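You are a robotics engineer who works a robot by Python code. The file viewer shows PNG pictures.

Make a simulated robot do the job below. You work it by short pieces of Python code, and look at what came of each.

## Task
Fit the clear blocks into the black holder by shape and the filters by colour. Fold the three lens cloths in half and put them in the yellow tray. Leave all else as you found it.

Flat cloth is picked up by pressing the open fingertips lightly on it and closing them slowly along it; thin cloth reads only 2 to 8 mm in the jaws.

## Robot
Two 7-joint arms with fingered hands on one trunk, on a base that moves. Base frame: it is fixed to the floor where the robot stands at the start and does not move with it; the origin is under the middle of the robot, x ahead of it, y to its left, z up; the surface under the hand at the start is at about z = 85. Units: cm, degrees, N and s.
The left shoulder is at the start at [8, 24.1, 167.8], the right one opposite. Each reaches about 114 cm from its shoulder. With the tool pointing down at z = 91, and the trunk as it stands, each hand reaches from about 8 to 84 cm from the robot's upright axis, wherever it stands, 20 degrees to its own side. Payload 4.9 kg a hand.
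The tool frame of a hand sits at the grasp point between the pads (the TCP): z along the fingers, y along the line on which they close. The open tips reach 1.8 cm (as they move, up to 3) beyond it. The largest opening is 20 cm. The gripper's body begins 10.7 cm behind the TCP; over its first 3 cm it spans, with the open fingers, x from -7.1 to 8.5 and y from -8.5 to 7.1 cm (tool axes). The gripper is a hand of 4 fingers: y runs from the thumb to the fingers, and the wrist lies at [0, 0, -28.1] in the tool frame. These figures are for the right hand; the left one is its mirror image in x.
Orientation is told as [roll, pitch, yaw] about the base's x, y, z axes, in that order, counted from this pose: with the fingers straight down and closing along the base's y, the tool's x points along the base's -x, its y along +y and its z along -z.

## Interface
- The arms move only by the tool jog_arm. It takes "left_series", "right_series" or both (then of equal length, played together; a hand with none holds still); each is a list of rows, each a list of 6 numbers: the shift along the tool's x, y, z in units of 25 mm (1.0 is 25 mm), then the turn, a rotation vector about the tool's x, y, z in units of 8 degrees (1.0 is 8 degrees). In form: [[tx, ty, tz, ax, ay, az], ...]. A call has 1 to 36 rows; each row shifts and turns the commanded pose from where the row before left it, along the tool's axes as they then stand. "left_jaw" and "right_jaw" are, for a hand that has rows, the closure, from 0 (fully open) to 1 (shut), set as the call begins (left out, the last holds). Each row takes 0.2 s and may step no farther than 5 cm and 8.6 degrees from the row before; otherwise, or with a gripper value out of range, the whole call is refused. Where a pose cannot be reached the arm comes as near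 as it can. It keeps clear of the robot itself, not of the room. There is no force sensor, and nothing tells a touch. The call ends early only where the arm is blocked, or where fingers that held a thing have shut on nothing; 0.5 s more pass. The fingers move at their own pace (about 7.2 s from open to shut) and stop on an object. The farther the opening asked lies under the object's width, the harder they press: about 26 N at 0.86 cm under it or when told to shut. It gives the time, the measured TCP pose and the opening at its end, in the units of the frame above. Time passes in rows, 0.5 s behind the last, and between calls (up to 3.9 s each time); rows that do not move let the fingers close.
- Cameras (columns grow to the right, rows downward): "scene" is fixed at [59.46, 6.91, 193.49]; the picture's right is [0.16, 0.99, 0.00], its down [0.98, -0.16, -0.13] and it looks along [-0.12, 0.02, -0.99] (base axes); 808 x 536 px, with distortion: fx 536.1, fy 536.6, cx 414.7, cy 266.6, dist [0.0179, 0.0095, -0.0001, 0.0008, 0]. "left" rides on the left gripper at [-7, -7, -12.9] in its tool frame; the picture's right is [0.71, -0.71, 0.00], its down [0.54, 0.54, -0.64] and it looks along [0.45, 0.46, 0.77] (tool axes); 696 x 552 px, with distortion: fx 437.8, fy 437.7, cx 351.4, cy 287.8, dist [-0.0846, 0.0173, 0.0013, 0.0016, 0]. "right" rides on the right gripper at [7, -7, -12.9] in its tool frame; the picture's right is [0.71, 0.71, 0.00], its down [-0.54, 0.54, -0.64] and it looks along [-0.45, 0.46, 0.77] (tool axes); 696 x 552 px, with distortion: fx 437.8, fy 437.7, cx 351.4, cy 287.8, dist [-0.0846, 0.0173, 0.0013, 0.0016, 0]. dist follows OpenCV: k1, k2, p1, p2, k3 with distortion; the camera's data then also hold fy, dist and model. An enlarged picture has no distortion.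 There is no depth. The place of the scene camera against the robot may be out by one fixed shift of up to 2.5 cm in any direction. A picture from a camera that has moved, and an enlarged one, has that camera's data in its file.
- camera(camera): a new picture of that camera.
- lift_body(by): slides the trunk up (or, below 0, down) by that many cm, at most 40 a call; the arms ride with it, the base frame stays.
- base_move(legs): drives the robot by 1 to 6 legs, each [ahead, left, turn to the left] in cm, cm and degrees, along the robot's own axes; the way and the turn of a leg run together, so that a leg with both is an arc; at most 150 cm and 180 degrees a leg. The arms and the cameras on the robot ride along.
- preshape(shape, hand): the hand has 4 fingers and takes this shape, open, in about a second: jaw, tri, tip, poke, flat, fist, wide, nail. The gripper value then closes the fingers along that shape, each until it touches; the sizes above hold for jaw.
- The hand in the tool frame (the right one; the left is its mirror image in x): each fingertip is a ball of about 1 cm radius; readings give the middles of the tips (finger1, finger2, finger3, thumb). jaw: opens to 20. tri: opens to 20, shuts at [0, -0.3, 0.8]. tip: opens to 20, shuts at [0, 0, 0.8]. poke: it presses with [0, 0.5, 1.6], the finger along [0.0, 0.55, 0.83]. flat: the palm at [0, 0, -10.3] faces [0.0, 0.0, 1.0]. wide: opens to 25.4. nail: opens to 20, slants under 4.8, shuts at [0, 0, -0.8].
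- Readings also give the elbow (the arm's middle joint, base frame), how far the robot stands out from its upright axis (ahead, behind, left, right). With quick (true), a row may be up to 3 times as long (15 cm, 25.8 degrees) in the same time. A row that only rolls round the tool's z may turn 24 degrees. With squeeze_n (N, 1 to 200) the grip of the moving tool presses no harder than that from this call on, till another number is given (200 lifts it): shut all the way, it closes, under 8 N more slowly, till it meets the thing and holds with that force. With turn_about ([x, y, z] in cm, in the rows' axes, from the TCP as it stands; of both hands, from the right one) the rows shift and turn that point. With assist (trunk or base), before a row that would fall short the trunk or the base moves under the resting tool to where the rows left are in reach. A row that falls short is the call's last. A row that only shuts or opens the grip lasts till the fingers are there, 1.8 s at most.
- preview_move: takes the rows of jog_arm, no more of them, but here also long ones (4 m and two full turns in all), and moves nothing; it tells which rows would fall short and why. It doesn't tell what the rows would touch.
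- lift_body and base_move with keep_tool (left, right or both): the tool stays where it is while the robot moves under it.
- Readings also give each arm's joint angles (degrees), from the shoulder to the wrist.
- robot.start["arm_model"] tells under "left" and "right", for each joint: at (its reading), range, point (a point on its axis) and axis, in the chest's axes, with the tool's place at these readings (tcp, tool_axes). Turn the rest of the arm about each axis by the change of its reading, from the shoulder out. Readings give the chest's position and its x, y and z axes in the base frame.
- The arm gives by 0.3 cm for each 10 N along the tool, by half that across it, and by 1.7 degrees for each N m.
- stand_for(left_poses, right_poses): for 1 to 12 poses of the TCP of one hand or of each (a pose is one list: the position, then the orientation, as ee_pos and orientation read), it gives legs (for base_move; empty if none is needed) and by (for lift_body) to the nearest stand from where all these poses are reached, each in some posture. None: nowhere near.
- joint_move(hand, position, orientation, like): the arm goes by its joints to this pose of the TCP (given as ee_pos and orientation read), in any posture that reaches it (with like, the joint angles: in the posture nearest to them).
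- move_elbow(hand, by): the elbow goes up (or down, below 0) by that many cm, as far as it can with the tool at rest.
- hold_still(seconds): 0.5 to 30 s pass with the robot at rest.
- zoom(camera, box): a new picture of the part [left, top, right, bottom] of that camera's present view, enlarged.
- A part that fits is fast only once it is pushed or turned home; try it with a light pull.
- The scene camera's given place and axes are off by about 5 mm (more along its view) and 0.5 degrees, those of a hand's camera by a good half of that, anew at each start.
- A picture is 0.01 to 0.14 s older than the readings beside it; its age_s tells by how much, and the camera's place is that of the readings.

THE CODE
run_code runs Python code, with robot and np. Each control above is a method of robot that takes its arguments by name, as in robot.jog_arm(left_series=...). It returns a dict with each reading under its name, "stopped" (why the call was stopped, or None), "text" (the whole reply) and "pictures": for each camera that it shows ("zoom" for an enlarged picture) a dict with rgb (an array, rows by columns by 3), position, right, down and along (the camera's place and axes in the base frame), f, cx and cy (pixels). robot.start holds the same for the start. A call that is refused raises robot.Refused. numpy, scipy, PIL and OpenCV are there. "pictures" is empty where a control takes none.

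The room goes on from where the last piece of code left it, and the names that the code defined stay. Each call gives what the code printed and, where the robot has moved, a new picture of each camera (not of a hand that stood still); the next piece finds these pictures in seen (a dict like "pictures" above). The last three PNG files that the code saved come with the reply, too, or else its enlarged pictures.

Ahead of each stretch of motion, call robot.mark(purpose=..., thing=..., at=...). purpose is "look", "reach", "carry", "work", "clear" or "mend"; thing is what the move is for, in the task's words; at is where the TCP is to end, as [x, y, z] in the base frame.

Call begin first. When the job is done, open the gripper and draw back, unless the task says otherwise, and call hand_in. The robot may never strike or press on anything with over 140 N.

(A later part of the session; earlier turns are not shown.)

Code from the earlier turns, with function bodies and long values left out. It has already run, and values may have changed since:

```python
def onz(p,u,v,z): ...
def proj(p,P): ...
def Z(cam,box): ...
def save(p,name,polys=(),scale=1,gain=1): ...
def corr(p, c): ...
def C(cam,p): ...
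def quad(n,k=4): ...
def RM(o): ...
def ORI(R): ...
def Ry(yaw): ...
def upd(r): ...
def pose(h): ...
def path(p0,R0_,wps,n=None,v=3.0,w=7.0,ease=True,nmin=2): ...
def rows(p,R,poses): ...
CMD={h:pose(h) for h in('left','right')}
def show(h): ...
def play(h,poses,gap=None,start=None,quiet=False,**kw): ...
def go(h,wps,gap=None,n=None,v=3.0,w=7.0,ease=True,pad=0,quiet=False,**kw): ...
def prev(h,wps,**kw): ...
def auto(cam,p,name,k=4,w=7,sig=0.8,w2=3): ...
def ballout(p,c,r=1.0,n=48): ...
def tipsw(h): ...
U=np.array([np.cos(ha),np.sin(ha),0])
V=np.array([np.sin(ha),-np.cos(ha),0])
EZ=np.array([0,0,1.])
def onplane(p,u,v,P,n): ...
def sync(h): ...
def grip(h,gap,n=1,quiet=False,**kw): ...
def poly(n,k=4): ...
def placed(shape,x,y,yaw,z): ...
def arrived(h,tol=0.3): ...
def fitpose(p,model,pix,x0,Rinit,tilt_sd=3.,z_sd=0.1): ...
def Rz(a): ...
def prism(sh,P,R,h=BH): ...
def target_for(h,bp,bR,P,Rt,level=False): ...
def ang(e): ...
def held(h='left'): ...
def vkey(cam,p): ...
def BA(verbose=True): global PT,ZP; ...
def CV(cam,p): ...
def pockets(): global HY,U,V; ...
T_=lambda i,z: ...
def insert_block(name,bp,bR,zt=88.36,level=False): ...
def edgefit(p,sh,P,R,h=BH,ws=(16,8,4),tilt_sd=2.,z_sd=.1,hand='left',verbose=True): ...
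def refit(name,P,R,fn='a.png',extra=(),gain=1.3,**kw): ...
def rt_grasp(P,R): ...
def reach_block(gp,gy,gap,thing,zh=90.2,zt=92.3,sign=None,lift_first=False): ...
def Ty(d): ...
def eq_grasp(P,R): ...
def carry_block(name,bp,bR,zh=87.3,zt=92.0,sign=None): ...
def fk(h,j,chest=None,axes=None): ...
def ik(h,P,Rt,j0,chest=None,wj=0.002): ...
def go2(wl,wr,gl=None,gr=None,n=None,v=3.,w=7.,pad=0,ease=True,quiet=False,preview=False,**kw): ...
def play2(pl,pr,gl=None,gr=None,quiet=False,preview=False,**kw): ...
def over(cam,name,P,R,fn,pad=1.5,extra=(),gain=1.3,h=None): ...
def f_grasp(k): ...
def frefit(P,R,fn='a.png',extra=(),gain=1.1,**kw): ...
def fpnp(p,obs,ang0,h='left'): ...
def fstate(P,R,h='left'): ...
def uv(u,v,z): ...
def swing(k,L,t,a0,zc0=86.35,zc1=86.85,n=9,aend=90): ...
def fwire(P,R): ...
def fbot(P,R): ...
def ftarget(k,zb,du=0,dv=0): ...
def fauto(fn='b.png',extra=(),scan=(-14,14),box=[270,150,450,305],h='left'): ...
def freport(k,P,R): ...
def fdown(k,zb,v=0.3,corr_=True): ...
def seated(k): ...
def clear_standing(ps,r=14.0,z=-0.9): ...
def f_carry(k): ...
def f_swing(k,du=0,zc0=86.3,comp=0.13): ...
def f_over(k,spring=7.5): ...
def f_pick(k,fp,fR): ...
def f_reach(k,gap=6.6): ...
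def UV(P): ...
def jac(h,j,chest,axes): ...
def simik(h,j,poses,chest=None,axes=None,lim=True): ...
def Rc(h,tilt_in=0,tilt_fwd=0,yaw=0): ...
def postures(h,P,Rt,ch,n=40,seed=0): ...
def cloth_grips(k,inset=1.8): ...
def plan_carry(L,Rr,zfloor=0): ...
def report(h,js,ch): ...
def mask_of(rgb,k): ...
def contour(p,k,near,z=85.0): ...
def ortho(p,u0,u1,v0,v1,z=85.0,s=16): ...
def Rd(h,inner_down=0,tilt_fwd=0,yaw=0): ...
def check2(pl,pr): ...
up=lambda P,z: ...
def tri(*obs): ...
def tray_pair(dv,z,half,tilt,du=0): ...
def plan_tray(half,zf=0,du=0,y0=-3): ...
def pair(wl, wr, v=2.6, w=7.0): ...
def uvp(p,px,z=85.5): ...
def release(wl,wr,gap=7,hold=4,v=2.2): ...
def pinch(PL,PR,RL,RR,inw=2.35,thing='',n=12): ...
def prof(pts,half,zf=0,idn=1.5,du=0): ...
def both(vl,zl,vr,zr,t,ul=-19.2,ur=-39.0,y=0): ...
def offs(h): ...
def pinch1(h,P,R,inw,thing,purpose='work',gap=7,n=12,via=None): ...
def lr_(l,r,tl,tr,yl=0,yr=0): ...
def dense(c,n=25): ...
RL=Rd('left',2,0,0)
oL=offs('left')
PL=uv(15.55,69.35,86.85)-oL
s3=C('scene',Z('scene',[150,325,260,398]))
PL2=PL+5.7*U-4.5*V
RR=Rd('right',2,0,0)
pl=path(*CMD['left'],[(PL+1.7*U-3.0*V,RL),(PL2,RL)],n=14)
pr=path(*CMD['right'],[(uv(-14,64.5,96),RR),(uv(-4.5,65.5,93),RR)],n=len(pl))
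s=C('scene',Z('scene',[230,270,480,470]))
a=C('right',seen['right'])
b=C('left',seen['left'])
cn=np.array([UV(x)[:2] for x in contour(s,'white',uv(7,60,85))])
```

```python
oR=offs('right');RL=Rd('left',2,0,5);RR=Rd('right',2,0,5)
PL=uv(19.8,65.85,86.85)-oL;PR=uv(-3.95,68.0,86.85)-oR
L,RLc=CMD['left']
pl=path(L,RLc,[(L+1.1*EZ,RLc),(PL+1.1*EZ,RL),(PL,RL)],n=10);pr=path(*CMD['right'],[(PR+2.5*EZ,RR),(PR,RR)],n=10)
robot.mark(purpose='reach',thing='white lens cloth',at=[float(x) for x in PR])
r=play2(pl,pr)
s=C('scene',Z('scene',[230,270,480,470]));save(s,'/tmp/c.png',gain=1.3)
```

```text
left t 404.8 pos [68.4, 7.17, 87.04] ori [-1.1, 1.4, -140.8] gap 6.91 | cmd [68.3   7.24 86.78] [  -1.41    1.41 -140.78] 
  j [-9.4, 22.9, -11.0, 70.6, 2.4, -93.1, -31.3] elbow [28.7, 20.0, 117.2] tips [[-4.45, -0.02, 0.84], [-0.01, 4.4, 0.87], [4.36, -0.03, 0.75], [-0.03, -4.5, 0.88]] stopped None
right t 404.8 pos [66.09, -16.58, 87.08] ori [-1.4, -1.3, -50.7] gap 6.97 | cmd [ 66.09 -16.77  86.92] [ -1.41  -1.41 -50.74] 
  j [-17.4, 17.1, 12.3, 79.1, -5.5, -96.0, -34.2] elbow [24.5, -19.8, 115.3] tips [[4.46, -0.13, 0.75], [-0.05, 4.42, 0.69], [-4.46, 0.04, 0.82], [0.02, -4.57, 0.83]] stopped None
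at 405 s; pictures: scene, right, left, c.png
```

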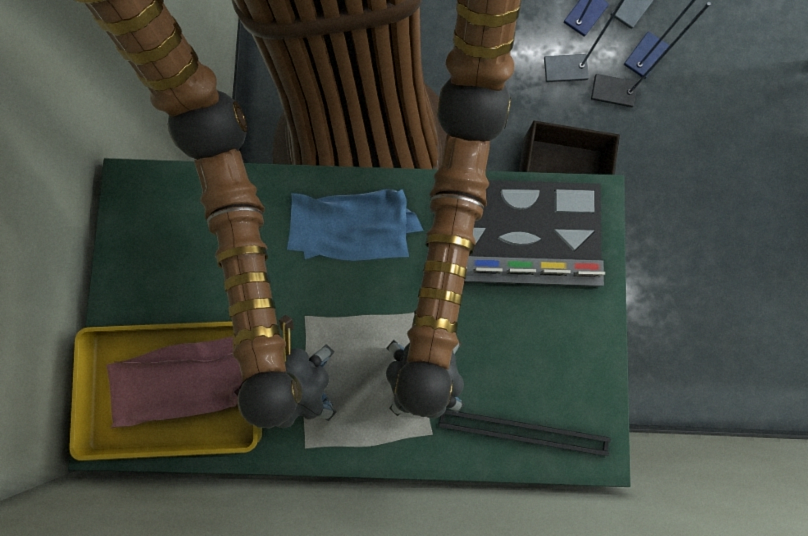

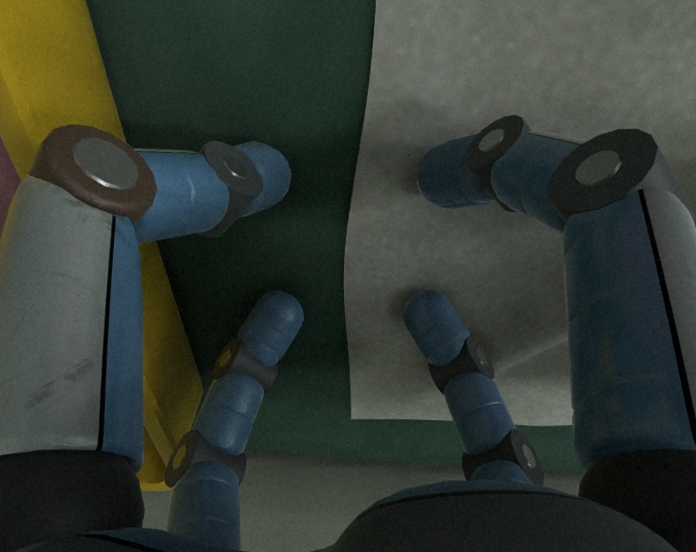

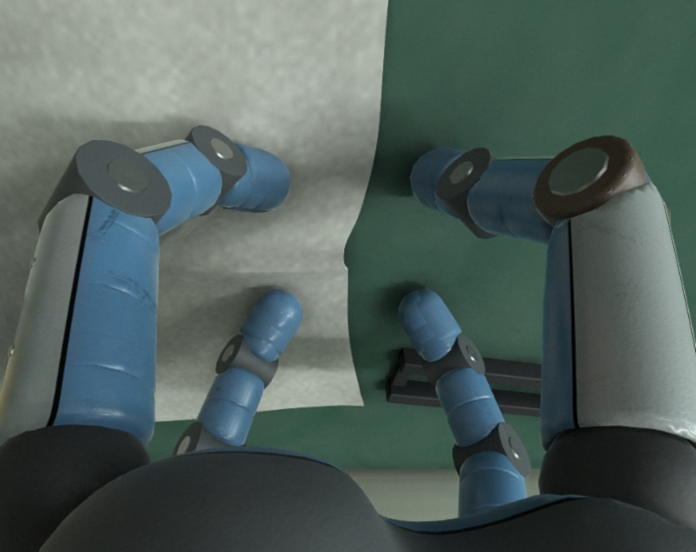

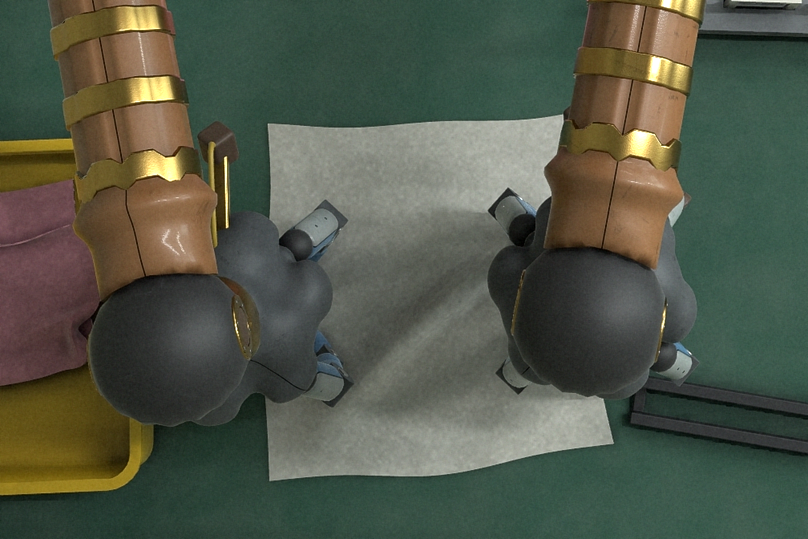

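```python
e=(PL-PR);e[2]=0;e/=np.linalg.norm(e)
robot.mark(purpose='work',thing='white lens cloth',at=[float(x) for x in PL-1.9*e])
n=12;k=np.r_[np.arange(1,n+1)/n,1,1,1]
r=play2([(PL-1.9*e*t,RL) for t in k],[(PR+1.9*e*t,RR) for t in k],gl=0,gr=0,squeeze_n=18)
s=C('scene',Z('scene',[230,270,480,470]));save(s,'/tmp/c.png',gain=1.3)
save(Z('left',[220,140,480,346]),'/tmp/b.png',gain=1.4);save(Z('right',[220,140,480,346]),'/tmp/a.png',gain=2.2)
```

```text
left t 408.3 pos [68.29, 5.28, 87.25] ori [-1.2, 1.8, -140.9] gap 0.33 | cmd [68.13  5.35 86.78] [  -1.41    1.41 -140.78] 
  j [-10.9, 23.5, -11.4, 69.9, 2.3, -93.0, -29.4] elbow [29.0, 19.3, 117.4] tips [[-2.36, 0.02, 0.79], [-0.01, 3.06, 0.72], [0.75, 0.7, 1.14], [-0.03, -0.61, 1.13]] stopped None
right t 408.3 pos [66.34, -14.88, 87.36] ori [-1.5, -1.9, -50.8] gap 0.0 | cmd [ 66.27 -14.88  86.92] [ -1.41  -1.41 -50.74] 
  j [-18.6, 17.8, 11.5, 78.4, -6.0, -96.0, -32.1] elbow [24.9, -19.2, 115.5] tips [[1.61, -0.04, 0.11], [0.22, 0.8, 0.84], [-1.04, 0.17, 1.21], [-0.08, -0.66, 1.12]] stopped None
at 408 s; pictures: scene, right, left, c.png, b.png, a.png
```

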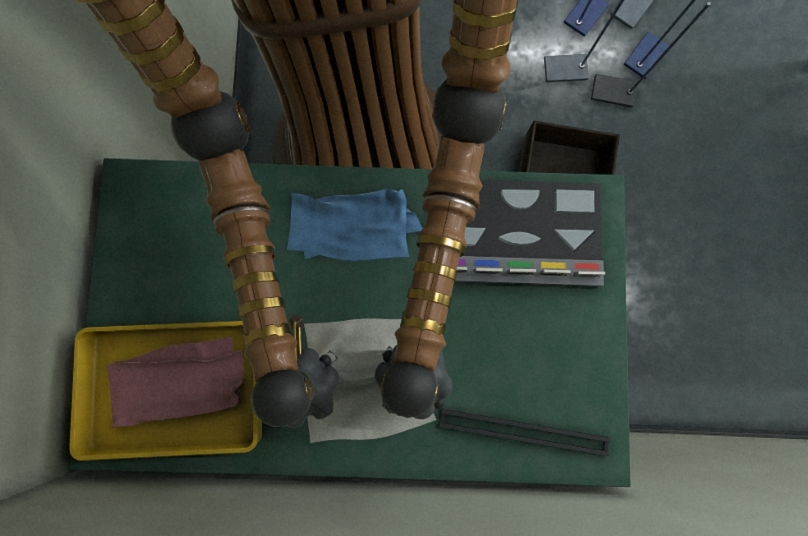

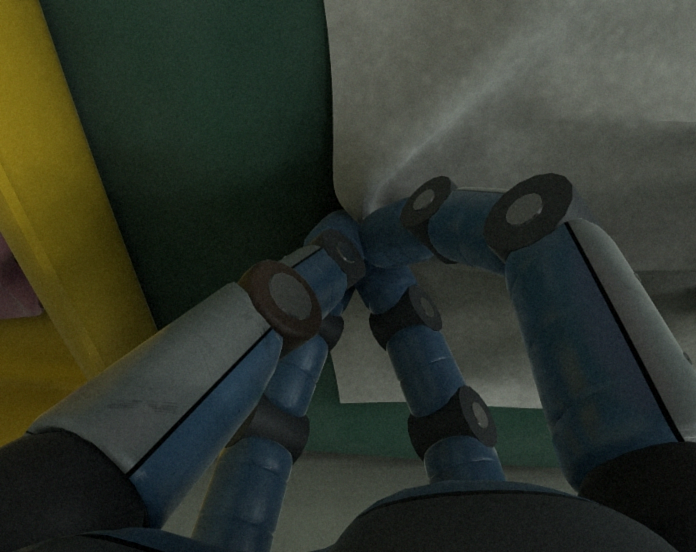

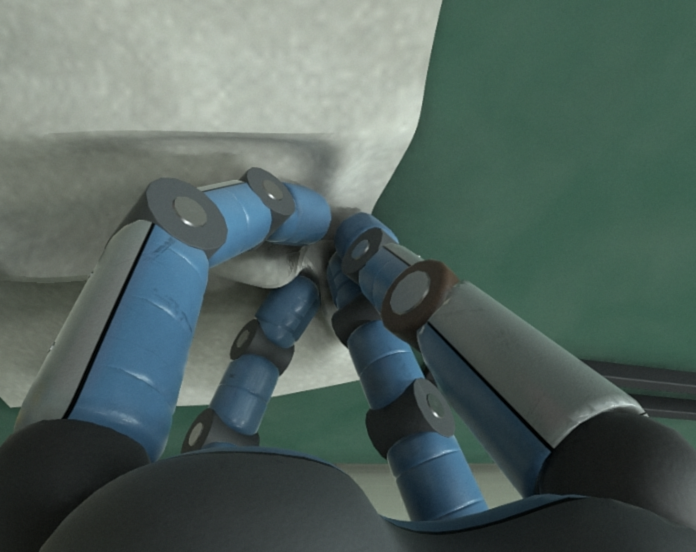

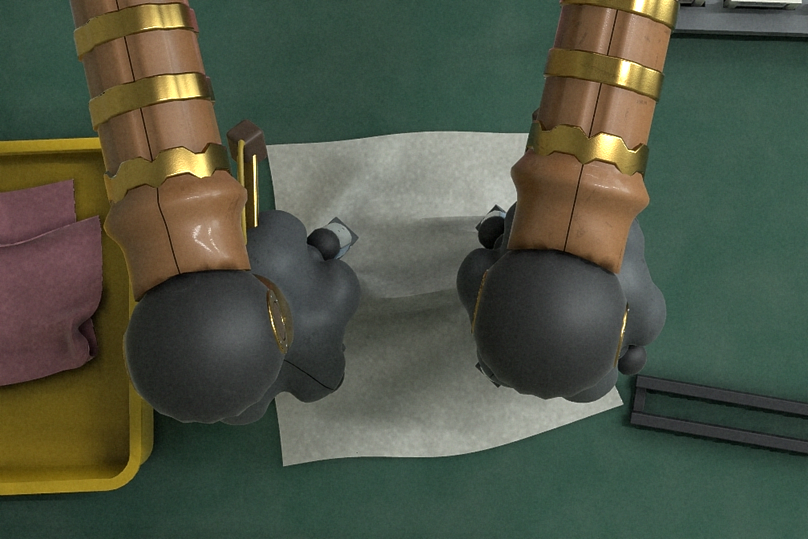

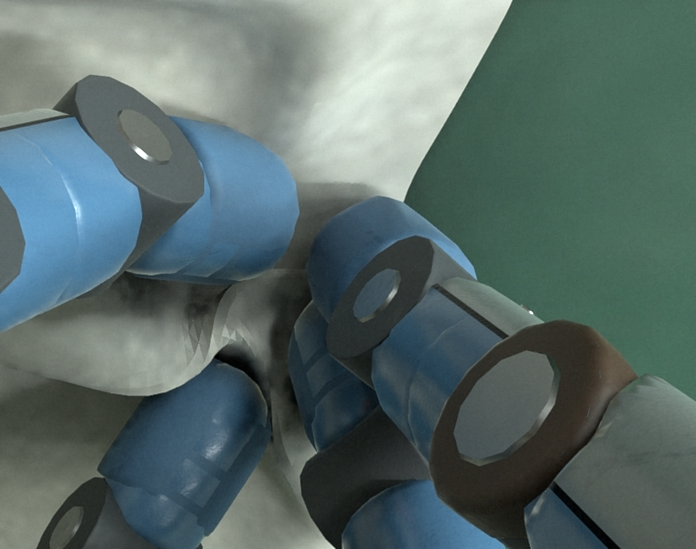

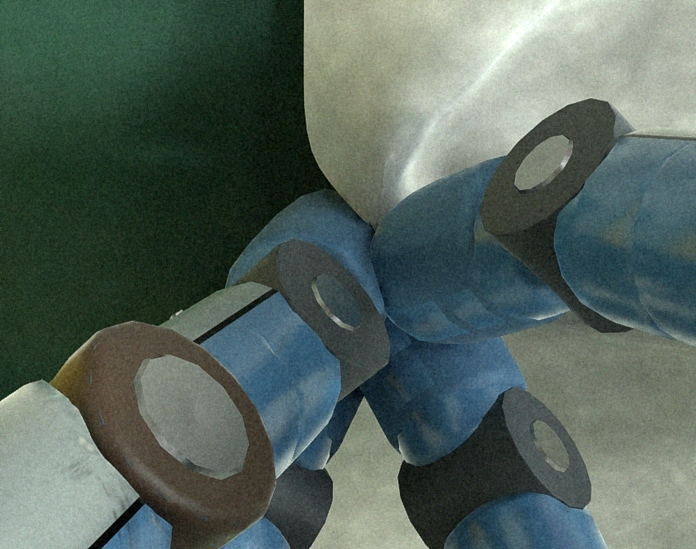

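```python
L,_=CMD['left'];Rr,_=CMD['right']
k=[.15,.3,.42,.5,.5,.5,.5]
robot.mark(purpose='work',thing='white lens cloth',at=[float(x) for x in L+.5*EZ])
r=play2([(L+t*EZ,RL) for t in k],[(Rr+t*EZ,RR) for t in k],gl=0,gr=0)
save(Z('left',[220,140,480,346]),'/tmp/b.png',gain=1.4);save(Z('right',[220,140,480,346]),'/tmp/a.png',gain=2.2)
```

```text
left t 410.1 pos [68.25, 5.33, 87.41] ori [-1.3, 1.4, -140.9] gap 0.0 | cmd [68.25  5.33 87.41] [  -1.3    1.4 -140.9] 
  j [-10.9, 23.5, -11.4, 70.4, 2.5, -93.6, -29.4] elbow [28.9, 19.3, 117.4] tips [[-1.05, 0.47, 1.11], [-0.27, 2.15, 0.38], [0.61, 0.77, 1.07], [0.03, -0.29, 1.0]] stopped stopped in row 7 (left hand): the held thing left the tool; the commanded pose is now the measured one
right t 410.1 pos [66.27, -14.7, 87.46] ori [-1.5, -1.4, -50.7] gap 0.0 | cmd [ 66.27 -14.7   87.46] [ -1.5  -1.4 -50.7] 
  j [-18.6, 17.6, 11.6, 78.9, -5.6, -96.5, -32.2] elbow [24.8, -19.2, 115.4] tips [[1.53, 0.03, 0.24], [0.22, 0.8, 0.84], [-1.08, 0.21, 1.29], [0.03, -0.55, 1.05]] stopped stopped in row 7 (left hand): the held thing left the tool; the commanded pose is now the measured one
at 411 s; pictures: scene, b.png, a.png
```

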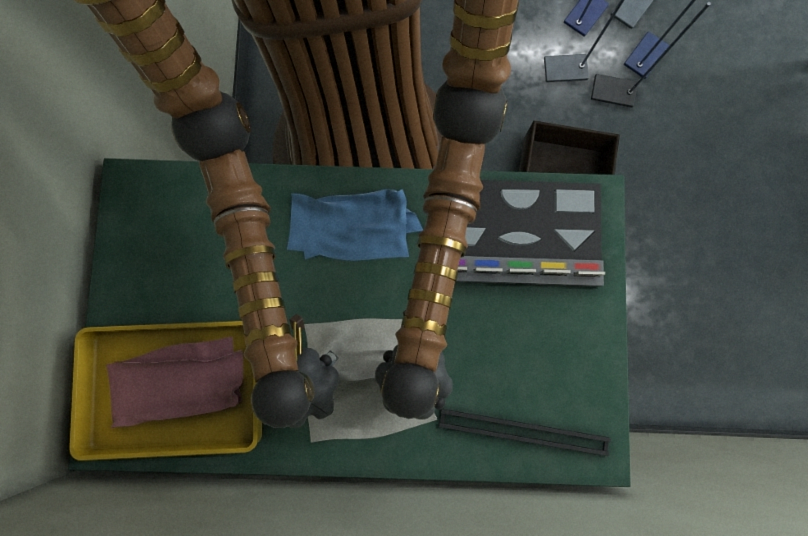

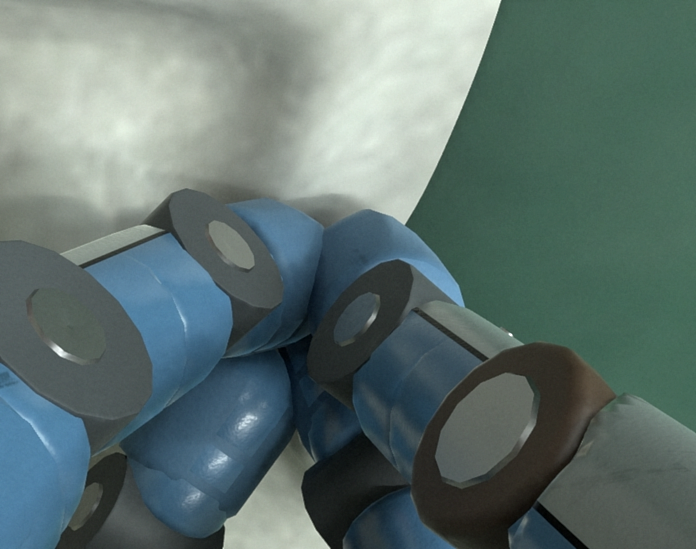

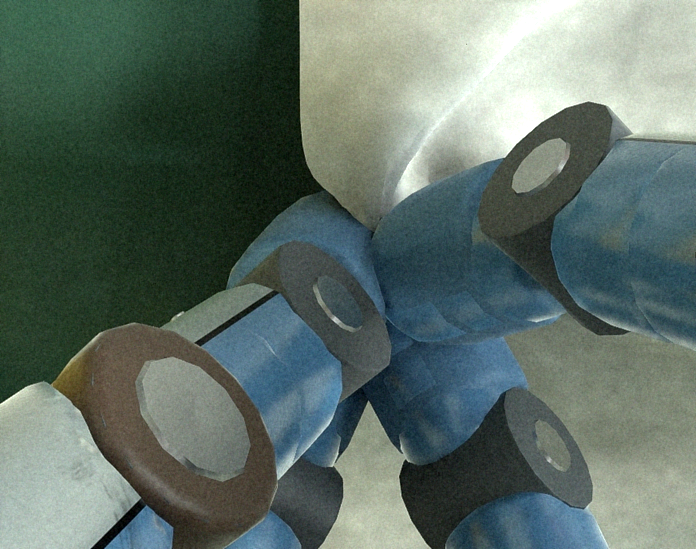

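```python
L,_=CMD['left'];Rr,_=CMD['right']
wl=[(up(L,91.8),Rd('left',2,3,5))];wr=[(up(Rr,91.8),Rd('right',2,3,5))]
robot.mark(purpose='work',thing='white lens cloth',at=[float(x) for x in wl[0][0]])
pl,pr=pair(wl,wr,v=1.2);r=play2(pl,pr)
s=C('scene',Z('scene',[230,270,480,470]));save(s,'/tmp/c.png',gain=1.3)
```

```text
left t 412.3 pos [68.24, 5.32, 91.84] ori [0.5, 3.6, -140.8] gap 0.0 | cmd [68.25  5.33 91.8 ] [   0.71    3.53 -140.69] 
  j [-10.5, 21.8, -11.7, 79.0, 1.4, -97.9, -29.2] elbow [27.8, 19.7, 116.8] tips [[-1.05, 0.47, 1.11], [-0.27, 2.15, 0.38], [0.61, 0.77, 1.07], [0.03, -0.29, 1.0]] stopped None
right t 412.3 pos [66.22, -14.71, 91.8] ori [0.7, -3.7, -50.8] gap 0.0 | cmd [ 66.27 -14.7   91.8 ] [  0.71  -3.53 -50.84] 
  j [-19.1, 16.0, 11.0, 87.1, -5.9, -100.1, -31.8] elbow [23.6, -19.4, 115.0] tips [[1.53, 0.03, 0.24], [0.22, 0.8, 0.84], [-1.08, 0.21, 1.29], [0.03, -0.55, 1.05]] stopped None
at 412 s; pictures: scene, right, left, c.png
```

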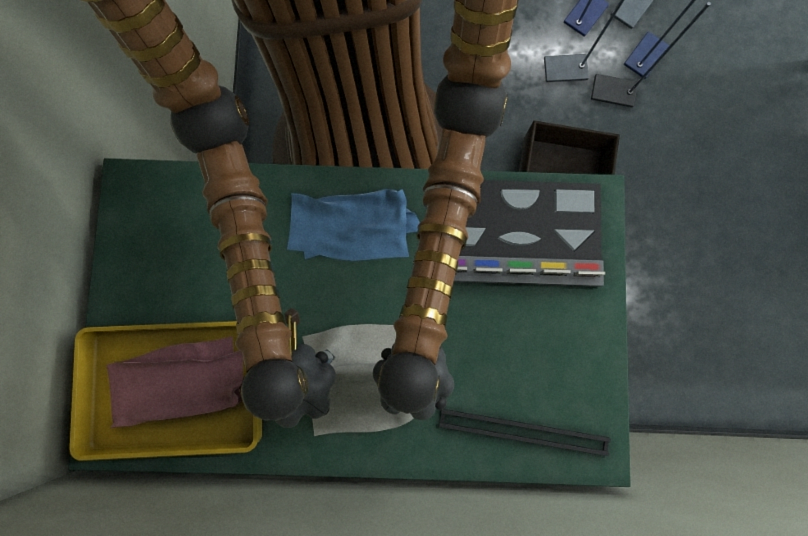

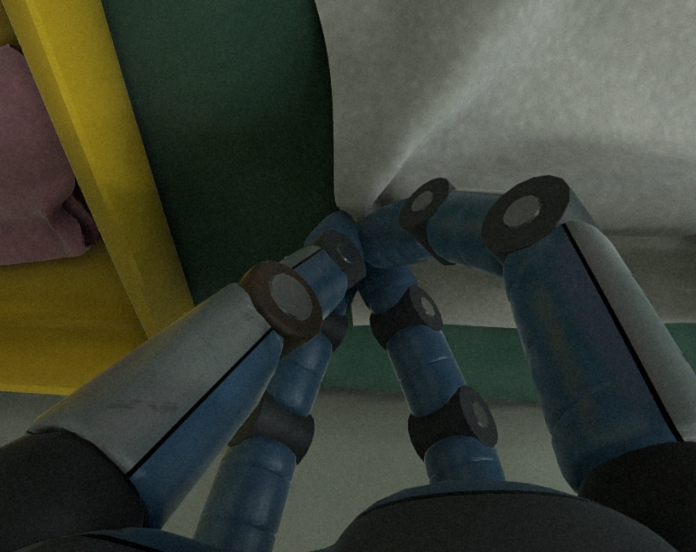

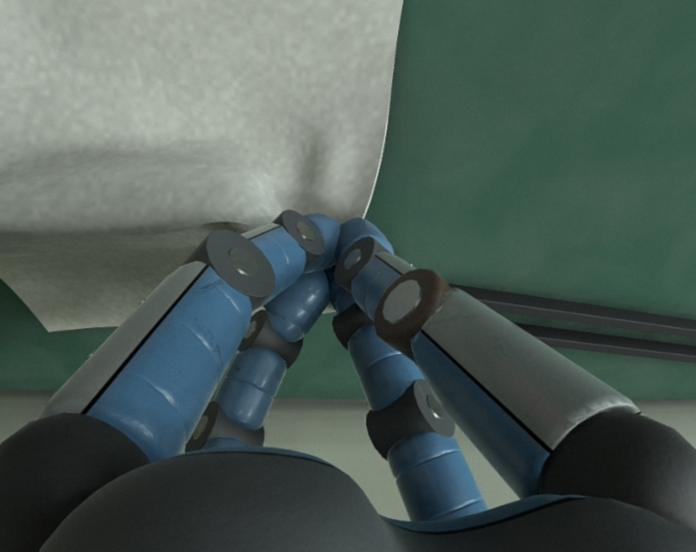

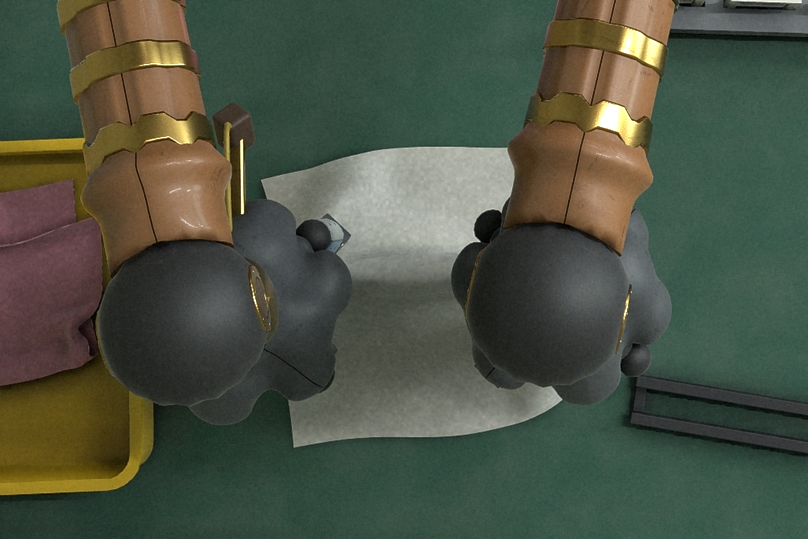

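```python
L,_=CMD['left'];Rr,_=CMD['right'];print(np.linalg.norm(L-Rr),UV(L),UV(Rr))
e=(L-Rr)/np.linalg.norm(L-Rr);L1=L+.15*e;R1=Rr-.15*e
wl=[(up(L1,98),Rd('left',2,10,5)),(up(L1-3*U+1*V,104.5),Rd('left',2,17,5))];wr=[(up(R1,98),Rd('right',2,10,5)),(up(R1-3*U+1*V,104.5),Rd('right',2,17,5))]
pl,pr=pair(wl,wr,v=1.8);check2(pl,pr)
robot.mark(purpose='work',thing='white lens cloth',at=[float(x) for x in wl[-1][0]])
r=play2(pl,pr)
s=C('scene',Z('scene',[230,310,450,470]));save(s,'/tmp/c.png',gain=1.3)
```

```text
20.12762529460443 [17.98 66.05 91.8 ] [-2.07 67.85 91.8 ]
left j3 -14..-12 j4min 79 j6min -102 j7 -29..-26 elbowU 24..25 elbow r min 33 zmin 116 wristU min 13
right j3 10..11 j4min 87 j6min -104 j7 -35..-32 elbowU -16..-15 elbow r min 29 zmin 114 wristU min -5
left t 414.8 pos [68.65, 2.36, 104.52] ori [10.7, 13.4, -139.3] gap 0.0 | cmd [ 68.69   2.35 104.5 ] [  10.85   13.32 -139.19] 
  j [-11.9, 18.9, -13.8, 99.8, -3.4, -102.6, -26.3] elbow [25.6, 19.5, 115.8] tips [[-1.05, 0.47, 1.11], [-0.27, 2.15, 0.38], [0.61, 0.77, 1.07], [0.03, -0.29, 1.0]] stopped None
right t 414.8 pos [66.61, -18.0, 104.48] ori [10.8, -13.2, -52.1] gap 0.0 | cmd [ 66.68 -17.98 104.5 ] [ 10.85 -13.32 -52.33] 
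  j [-17.6, 11.9, 10.2, 109.3, -8.0, -104.5, -34.8] elbow [20.8, -20.7, 113.9] tips [[1.53, 0.03, 0.24], [0.22, 0.8, 0.84], [-1.08, 0.21, 1.29], [0.03, -0.55, 1.05]] stopped None
at 415 s; pictures: scene, right, left, c.png
```

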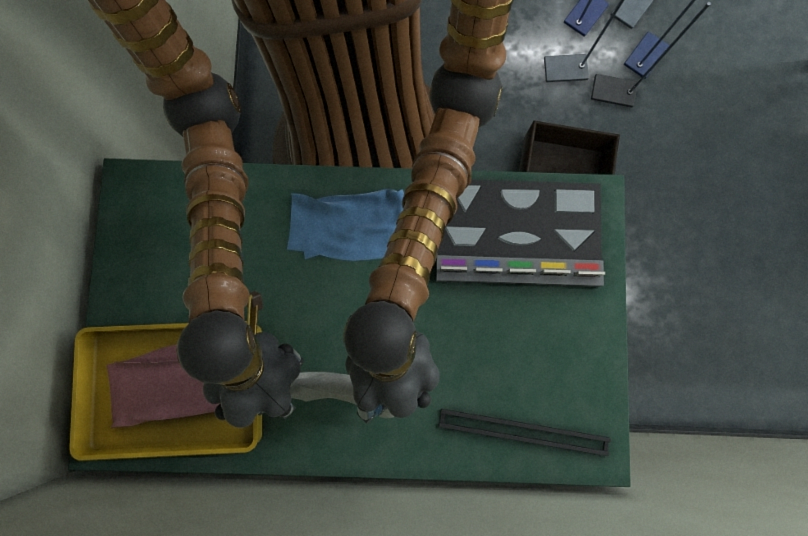

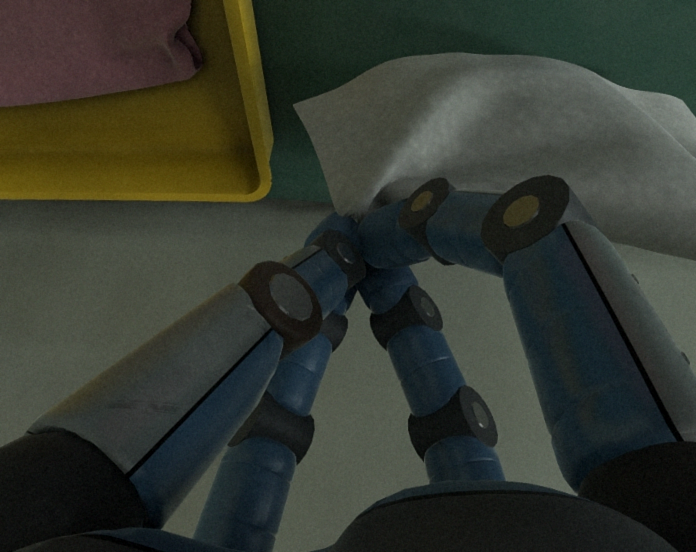

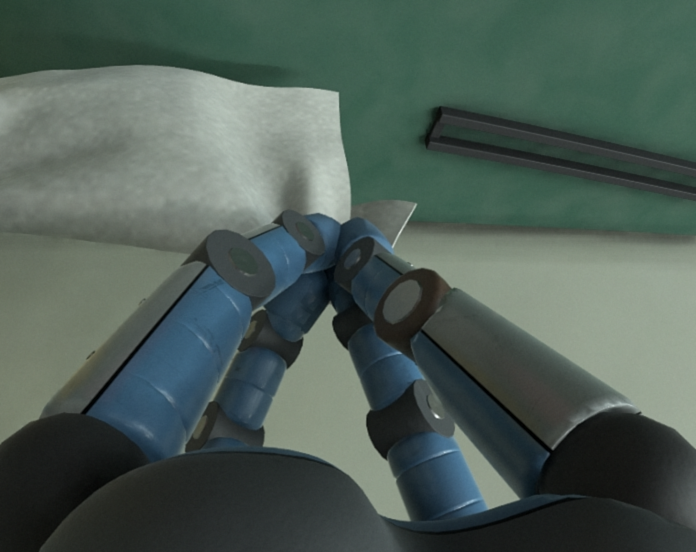

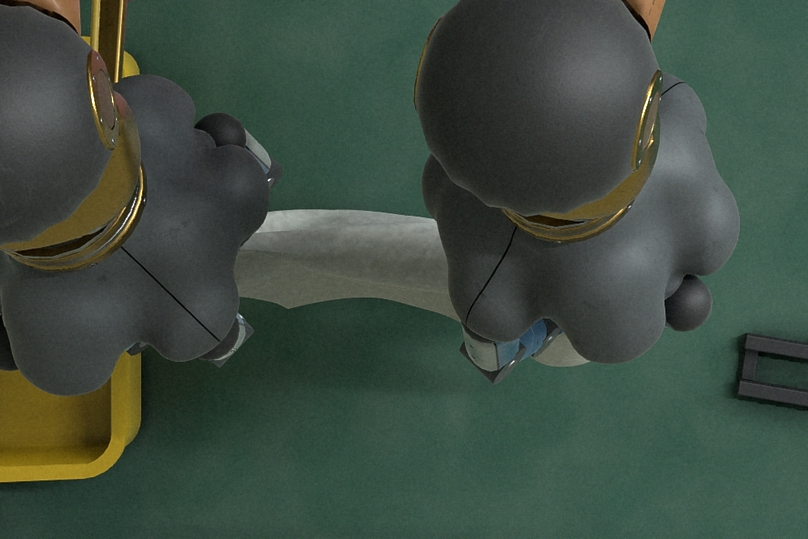

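```python
a=C('right',seen['right']);b=C('left',seen['left'])
X,e_=tri((b,339,92),(a,687,95));print('near L',UV(X),e_)
for nm,pp,px in(('near R',a,(294,104)),('near L',b,(339,92)),('far L',b,(417,203)),('far R?',s,(289,308)),('far bulge',s,(560,366))):
    print(nm,[np.round(UV(onz(pp,*px,z)),1).tolist() for z in(90,92,94,96,98)])
print(UV(pose('left')[0]),UV(pose('right')[0]))
save(Z('left',[0,30,460,395]),'/tmp/b.png',gain=1.3);save(Z('right',[270,20,696,358]),'/tmp/a.png',gain=2.0)
s3=C('scene',Z('scene',[275,345,425,445]));save(s3,'/tmp/c.png',gain=1.6)
```

```text
near L [15.18 69.22 88.93] [array([-0.1, -2.8]), array([-0.7,  2.8])]
near R [[-9.2, 72.0, 90.0], [-9.0, 70.7, 92.0], [-8.7, 69.3, 94.0], [-8.5, 67.9, 96.0], [-8.2, 66.5, 98.0]]
near L [[15.1, 68.7, 90.0], [15.0, 67.5, 92.0], [14.9, 66.2, 94.0], [14.7, 64.9, 96.0], [14.6, 63.7, 98.0]]
far L [[22.0, 78.0, 90.0], [21.3, 76.0, 92.0], [20.6, 73.9, 94.0], [19.9, 71.9, 96.0], [19.2, 69.9, 98.0]]
far R? [[-2.4, 71.3, 90.0], [-2.1, 71.0, 92.0], [-1.7, 70.8, 94.0], [-1.3, 70.6, 96.0], [-0.9, 70.3, 98.0]]
far bulge [[12.7, 73.9, 90.0], [12.8, 73.6, 92.0], [12.9, 73.3, 94.0], [13.0, 73.0, 96.0], [13.1, 72.7, 98.0]]
[ 15.14  67.   104.52] [ -5.25  68.8  104.48]
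at 416 s; pictures: b.png, a.png, c.png
```

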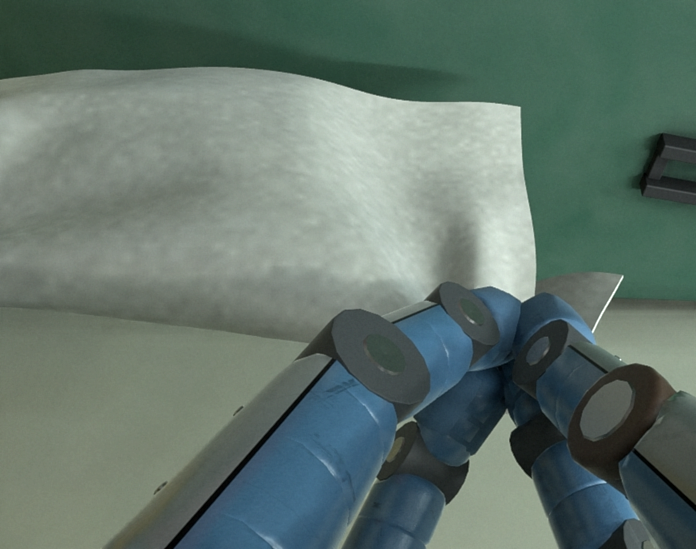

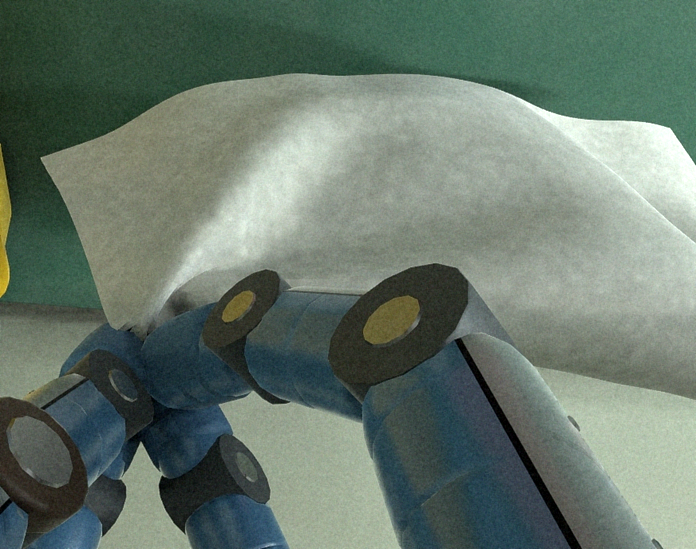

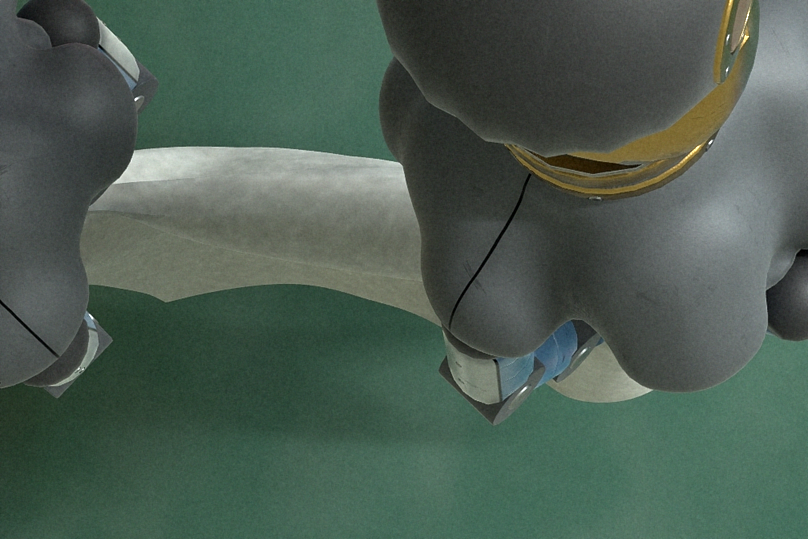

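```python
def mid(u,v,z,t,yaw,half,idn=2):
    a_=np.radians(-yaw);d=np.array([np.cos(a_),np.sin(a_)])*half
    return (uv(u+d[0],v+d[1],z),Rd('left',idn,t,yaw)),(uv(u-d[0],v-d[1],z),Rd('right',idn,t,yaw))
half=np.linalg.norm(CMD['left'][0]-CMD['right'][0])/2;print(half)
st=[mid(5.3,69.5,101.2,17,3,half),mid(5.3,66,99,15,1,half),mid(5.3,60,96,12,0,half),mid(5.3,54.5,92.3,7,0,half),mid(5.3,50.7,89.4,3,0,half),mid(5.3,48.5,88.2,0,0,half)]
pl,pr=pair([x[0] for x in st],[x[1] for x in st],v=2.0);check2(pl,pr)
robot.mark(purpose='mend',thing='white lens cloth',at=[float(x) for x in st[-1][0][0]])
r=play2(pl,pr)
s=C('scene',Z('scene',[240,250,460,410]));save(s,'/tmp/c.png',gain=1.3)
```

```text
10.213812647302214
left j3 -14..-14 j4min 93 j6min -102 j7 -32..-27 elbowU 24..24 elbow r min 26 zmin 112 wristU min 14
right j3 7..10 j4min 103 j6min -103 j7 -34..-18 elbowU -23..-16 elbow r min 26 zmin 112 wristU min -5
left t 420.3 pos [50.5, 6.2, 88.25] ori [-1.2, 1.6, -145.9] gap 0.0 | cmd [50.54  6.18 88.2 ] [  -1.41    1.41 -145.78] 
  j [-10.2, 0.8, -14.3, 100.8, -1.9, -101.7, -31.9] elbow [12.3, 22.3, 112.2] tips [[-1.05, 0.47, 1.11], [-0.27, 2.15, 0.38], [0.61, 0.77, 1.07], [0.03, -0.29, 1.0]] stopped None
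right t 420.3 pos [46.7, -13.96, 88.13] ori [-1.4, -1.5, -55.7] gap 0.0 | cmd [ 46.73 -13.88  88.2 ] [ -1.41  -1.41 -55.74] 
  j [-21.9, -6.8, 5.3, 108.6, -1.3, -102.5, -17.9] elbow [7.1, -24.8, 111.9] tips [[1.53, 0.03, 0.24], [0.26, 0.81, 0.89], [-1.08, 0.21, 1.29], [0.03, -0.55, 1.05]] stopped None
at 420 s; pictures: scene, right, left, c.png
```

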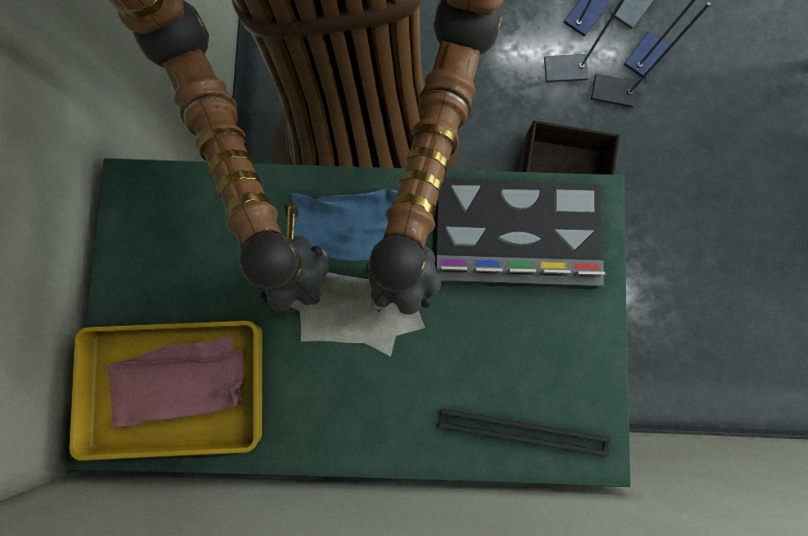

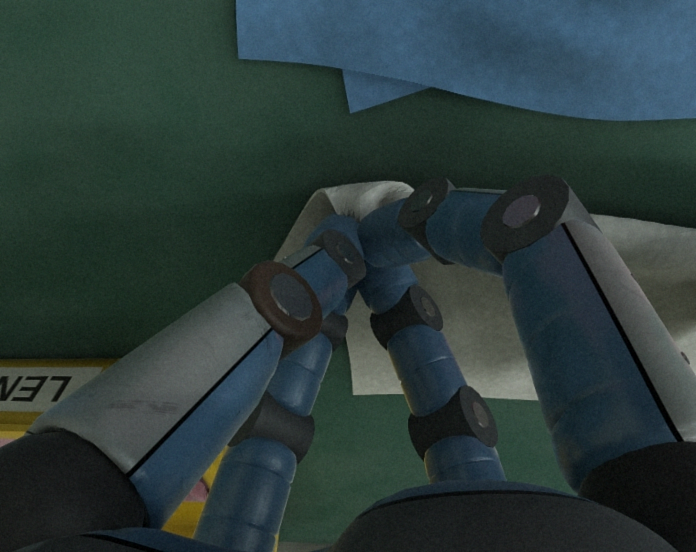

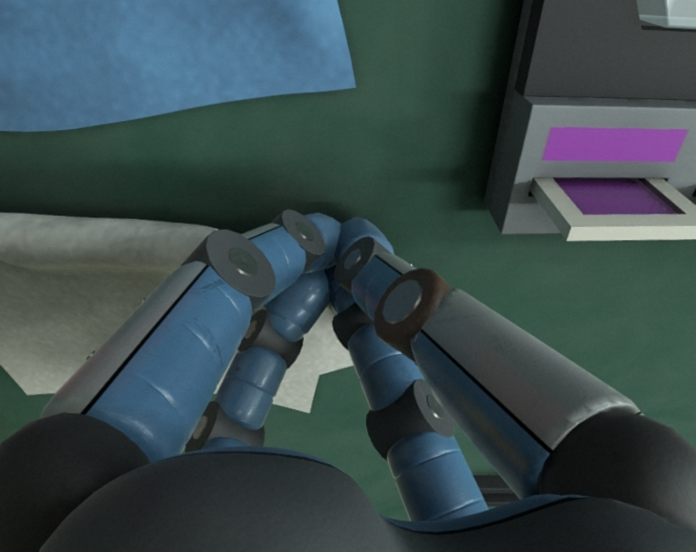

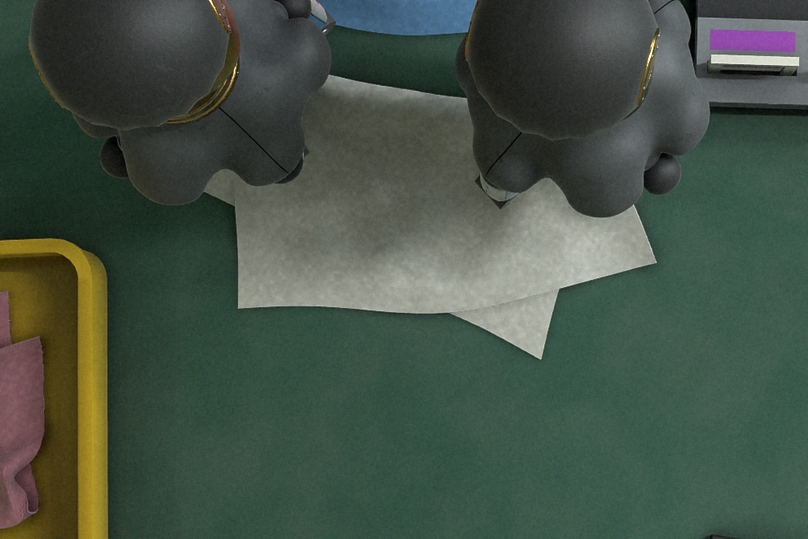

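```python
for nm,px in(('TR',(238,308)),('TL',(657,263)),('BL',(541,359)),('x1',(558,290)),('x2',(451,313)),('BRside',(235,206)),('Lside',(634,207))): print(nm,uvp(s,px,85.1))
L,RLc=CMD['left'];Rr,RRc=CMD['right'];RL=Rd('left',0,0,0);RR=Rd('right',0,0,0)
robot.mark(purpose='clear',thing='white lens cloth',at=[float(x) for x in uv(16.5,55.5,91)])
r=release([(L+3.5*EZ+.3*V,RLc),(uv(16.5,55.5,91.5),RL)],[(Rr+3.5*EZ+.3*V,RRc),(uv(-3.4,58.3,91.5),RR)],gap=2.2,hold=5,v=1.8)
s=C('scene',Z('scene',[240,250,460,410]));save(s,'/tmp/c.png',gain=1.3)
```

```text
TR [-5.11 60.33]
TL [19.54 56.89]
BL [12.89 62.72]
x1 [13.74 58.67]
x2 [ 7.47 60.22]
BRside [-5.64 54.34]
Lside [18.07 53.63]
left t 424.5 pos [57.58, 5.85, 91.59] ori [0.2, 0.0, -145.7] gap 2.31 | cmd [57.6   5.85 91.5 ] [   0.      0.   -145.76] 
  j [-9.2, 9.7, -12.9, 95.2, 2.2, -104.3, -33.2] elbow [19.2, 21.4, 113.4] tips [[-2.12, 0.03, 0.74], [-0.01, 2.07, 0.76], [2.13, -0.05, 0.8], [-0.04, -2.11, 0.82]] stopped None
right t 424.5 pos [56.6, -14.32, 91.5] ori [-0.1, -0.3, -55.7] gap 2.2 | cmd [ 56.64 -14.23  91.5 ] [  0.     0.   -55.76] 
  j [-18.6, 5.4, 7.7, 100.2, -1.1, -105.4, -23.6] elbow [16.1, -21.9, 112.7] tips [[2.04, 0.0, 0.77], [-0.01, 2.15, 0.86], [-2.13, -0.01, 0.83], [-0.04, -2.08, 0.82]] stopped None
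at 424 s; pictures: scene, right, left, c.png
```

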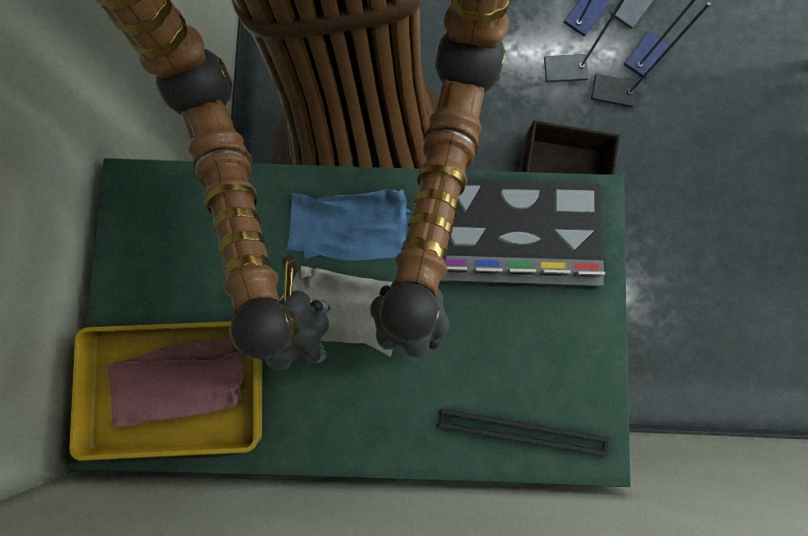

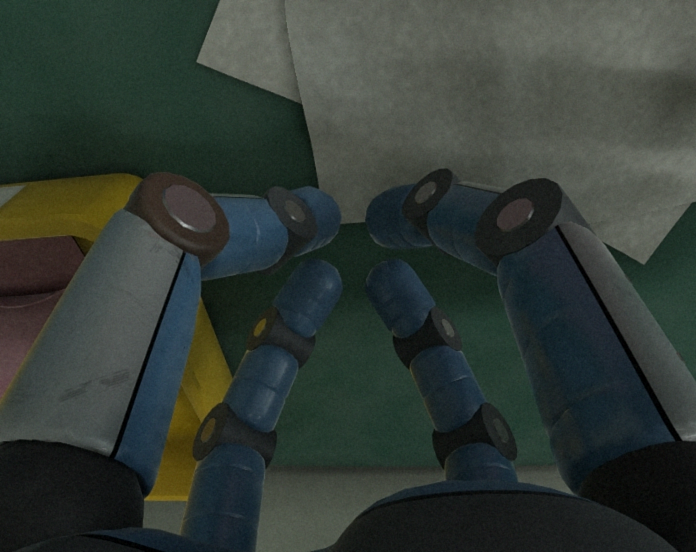

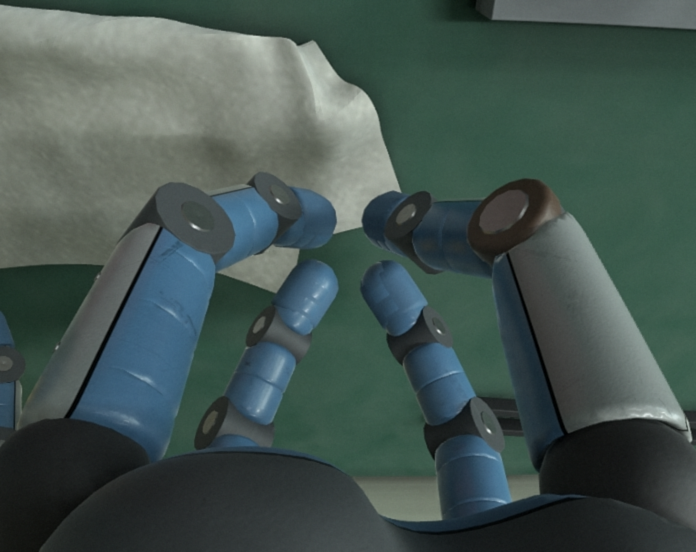

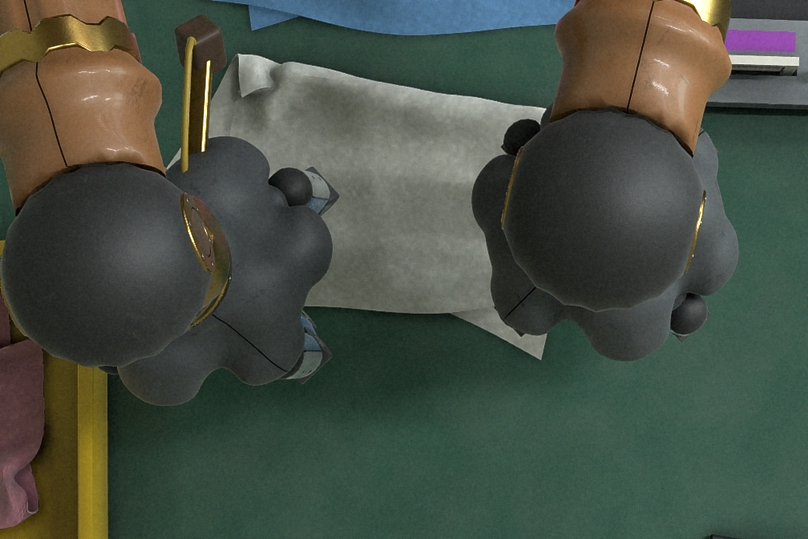

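```python
oL=offs('left');oR=offs('right')
PL=uv(16.8,55.4,86.85)-oL;PR=uv(-3.2,58.3,86.85)-oR
robot.mark(purpose='mend',thing='white lens cloth',at=[float(x) for x in PL+1.5*U+8.7*V])
pl,pr=pair([(PL,RL)],[(PR,RR)],v=1.3);r=play2(pl,pr)
pl,pr=pair([(PL+1.5*U+8.9*V,RL)],[(PR+1.35*U+7.9*V,RR)],v=1.2);r=play2(pl,pr)
s=C('scene',Z('scene',[240,250,460,410]));save(s,'/tmp/c.png',gain=1.3)
```

```text
left t 425.9 pos [57.61, 6.12, 87.01] ori [0.3, 0.1, -145.7] gap 2.31 | cmd [57.59  6.16 86.76] [   0.      0.   -145.76] 
  j [-9.0, 9.1, -12.9, 89.4, 2.1, -97.9, -33.8] elbow [18.7, 21.5, 113.4] tips [[-2.12, 0.03, 0.74], [-0.01, 2.07, 0.76], [2.13, -0.05, 0.8], [-0.04, -2.11, 0.82]] stopped None
right t 425.9 pos [56.6, -14.03, 87.01] ori [-0.1, -0.2, -55.7] gap 2.2 | cmd [ 56.72 -13.94  86.85] [  0.     0.   -55.76] 
  j [-18.6, 4.9, 7.4, 94.4, -0.9, -99.1, -23.2] elbow [15.7, -22.0, 112.7] tips [[2.04, 0.0, 0.77], [-0.01, 2.15, 0.86], [-2.13, -0.01, 0.83], [-0.04, -2.08, 0.82]] stopped None
left t 428.4 pos [66.51, 5.97, 86.96] ori [0.0, 0.0, -145.7] gap 2.33 | cmd [66.61  5.97 86.76] [   0.      0.   -145.76] 
  j [-9.0, 20.9, -12.1, 73.4, 4.3, -93.8, -35.1] elbow [27.3, 20.2, 116.5] tips [[-2.12, 0.03, 0.74], [0.03, 2.03, 0.78], [2.13, -0.05, 0.8], [-0.04, -2.11, 0.82]] stopped None
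right t 428.4 pos [64.53, -14.14, 86.98] ori [-0.2, -0.2, -55.6] gap 2.16 | cmd [ 64.73 -14.09  86.85] [  0.     0.   -55.76] 
  j [-18.4, 15.3, 10.8, 81.3, -3.2, -96.3, -26.7] elbow [23.2, -19.8, 114.8] tips [[2.11, 0.25, 0.76], [-0.03, 1.99, 0.8], [-1.91, -0.02, 0.82], [-0.04, -2.08, 0.82]] stopped None
at 428 s; pictures: scene, right, left, c.png
```

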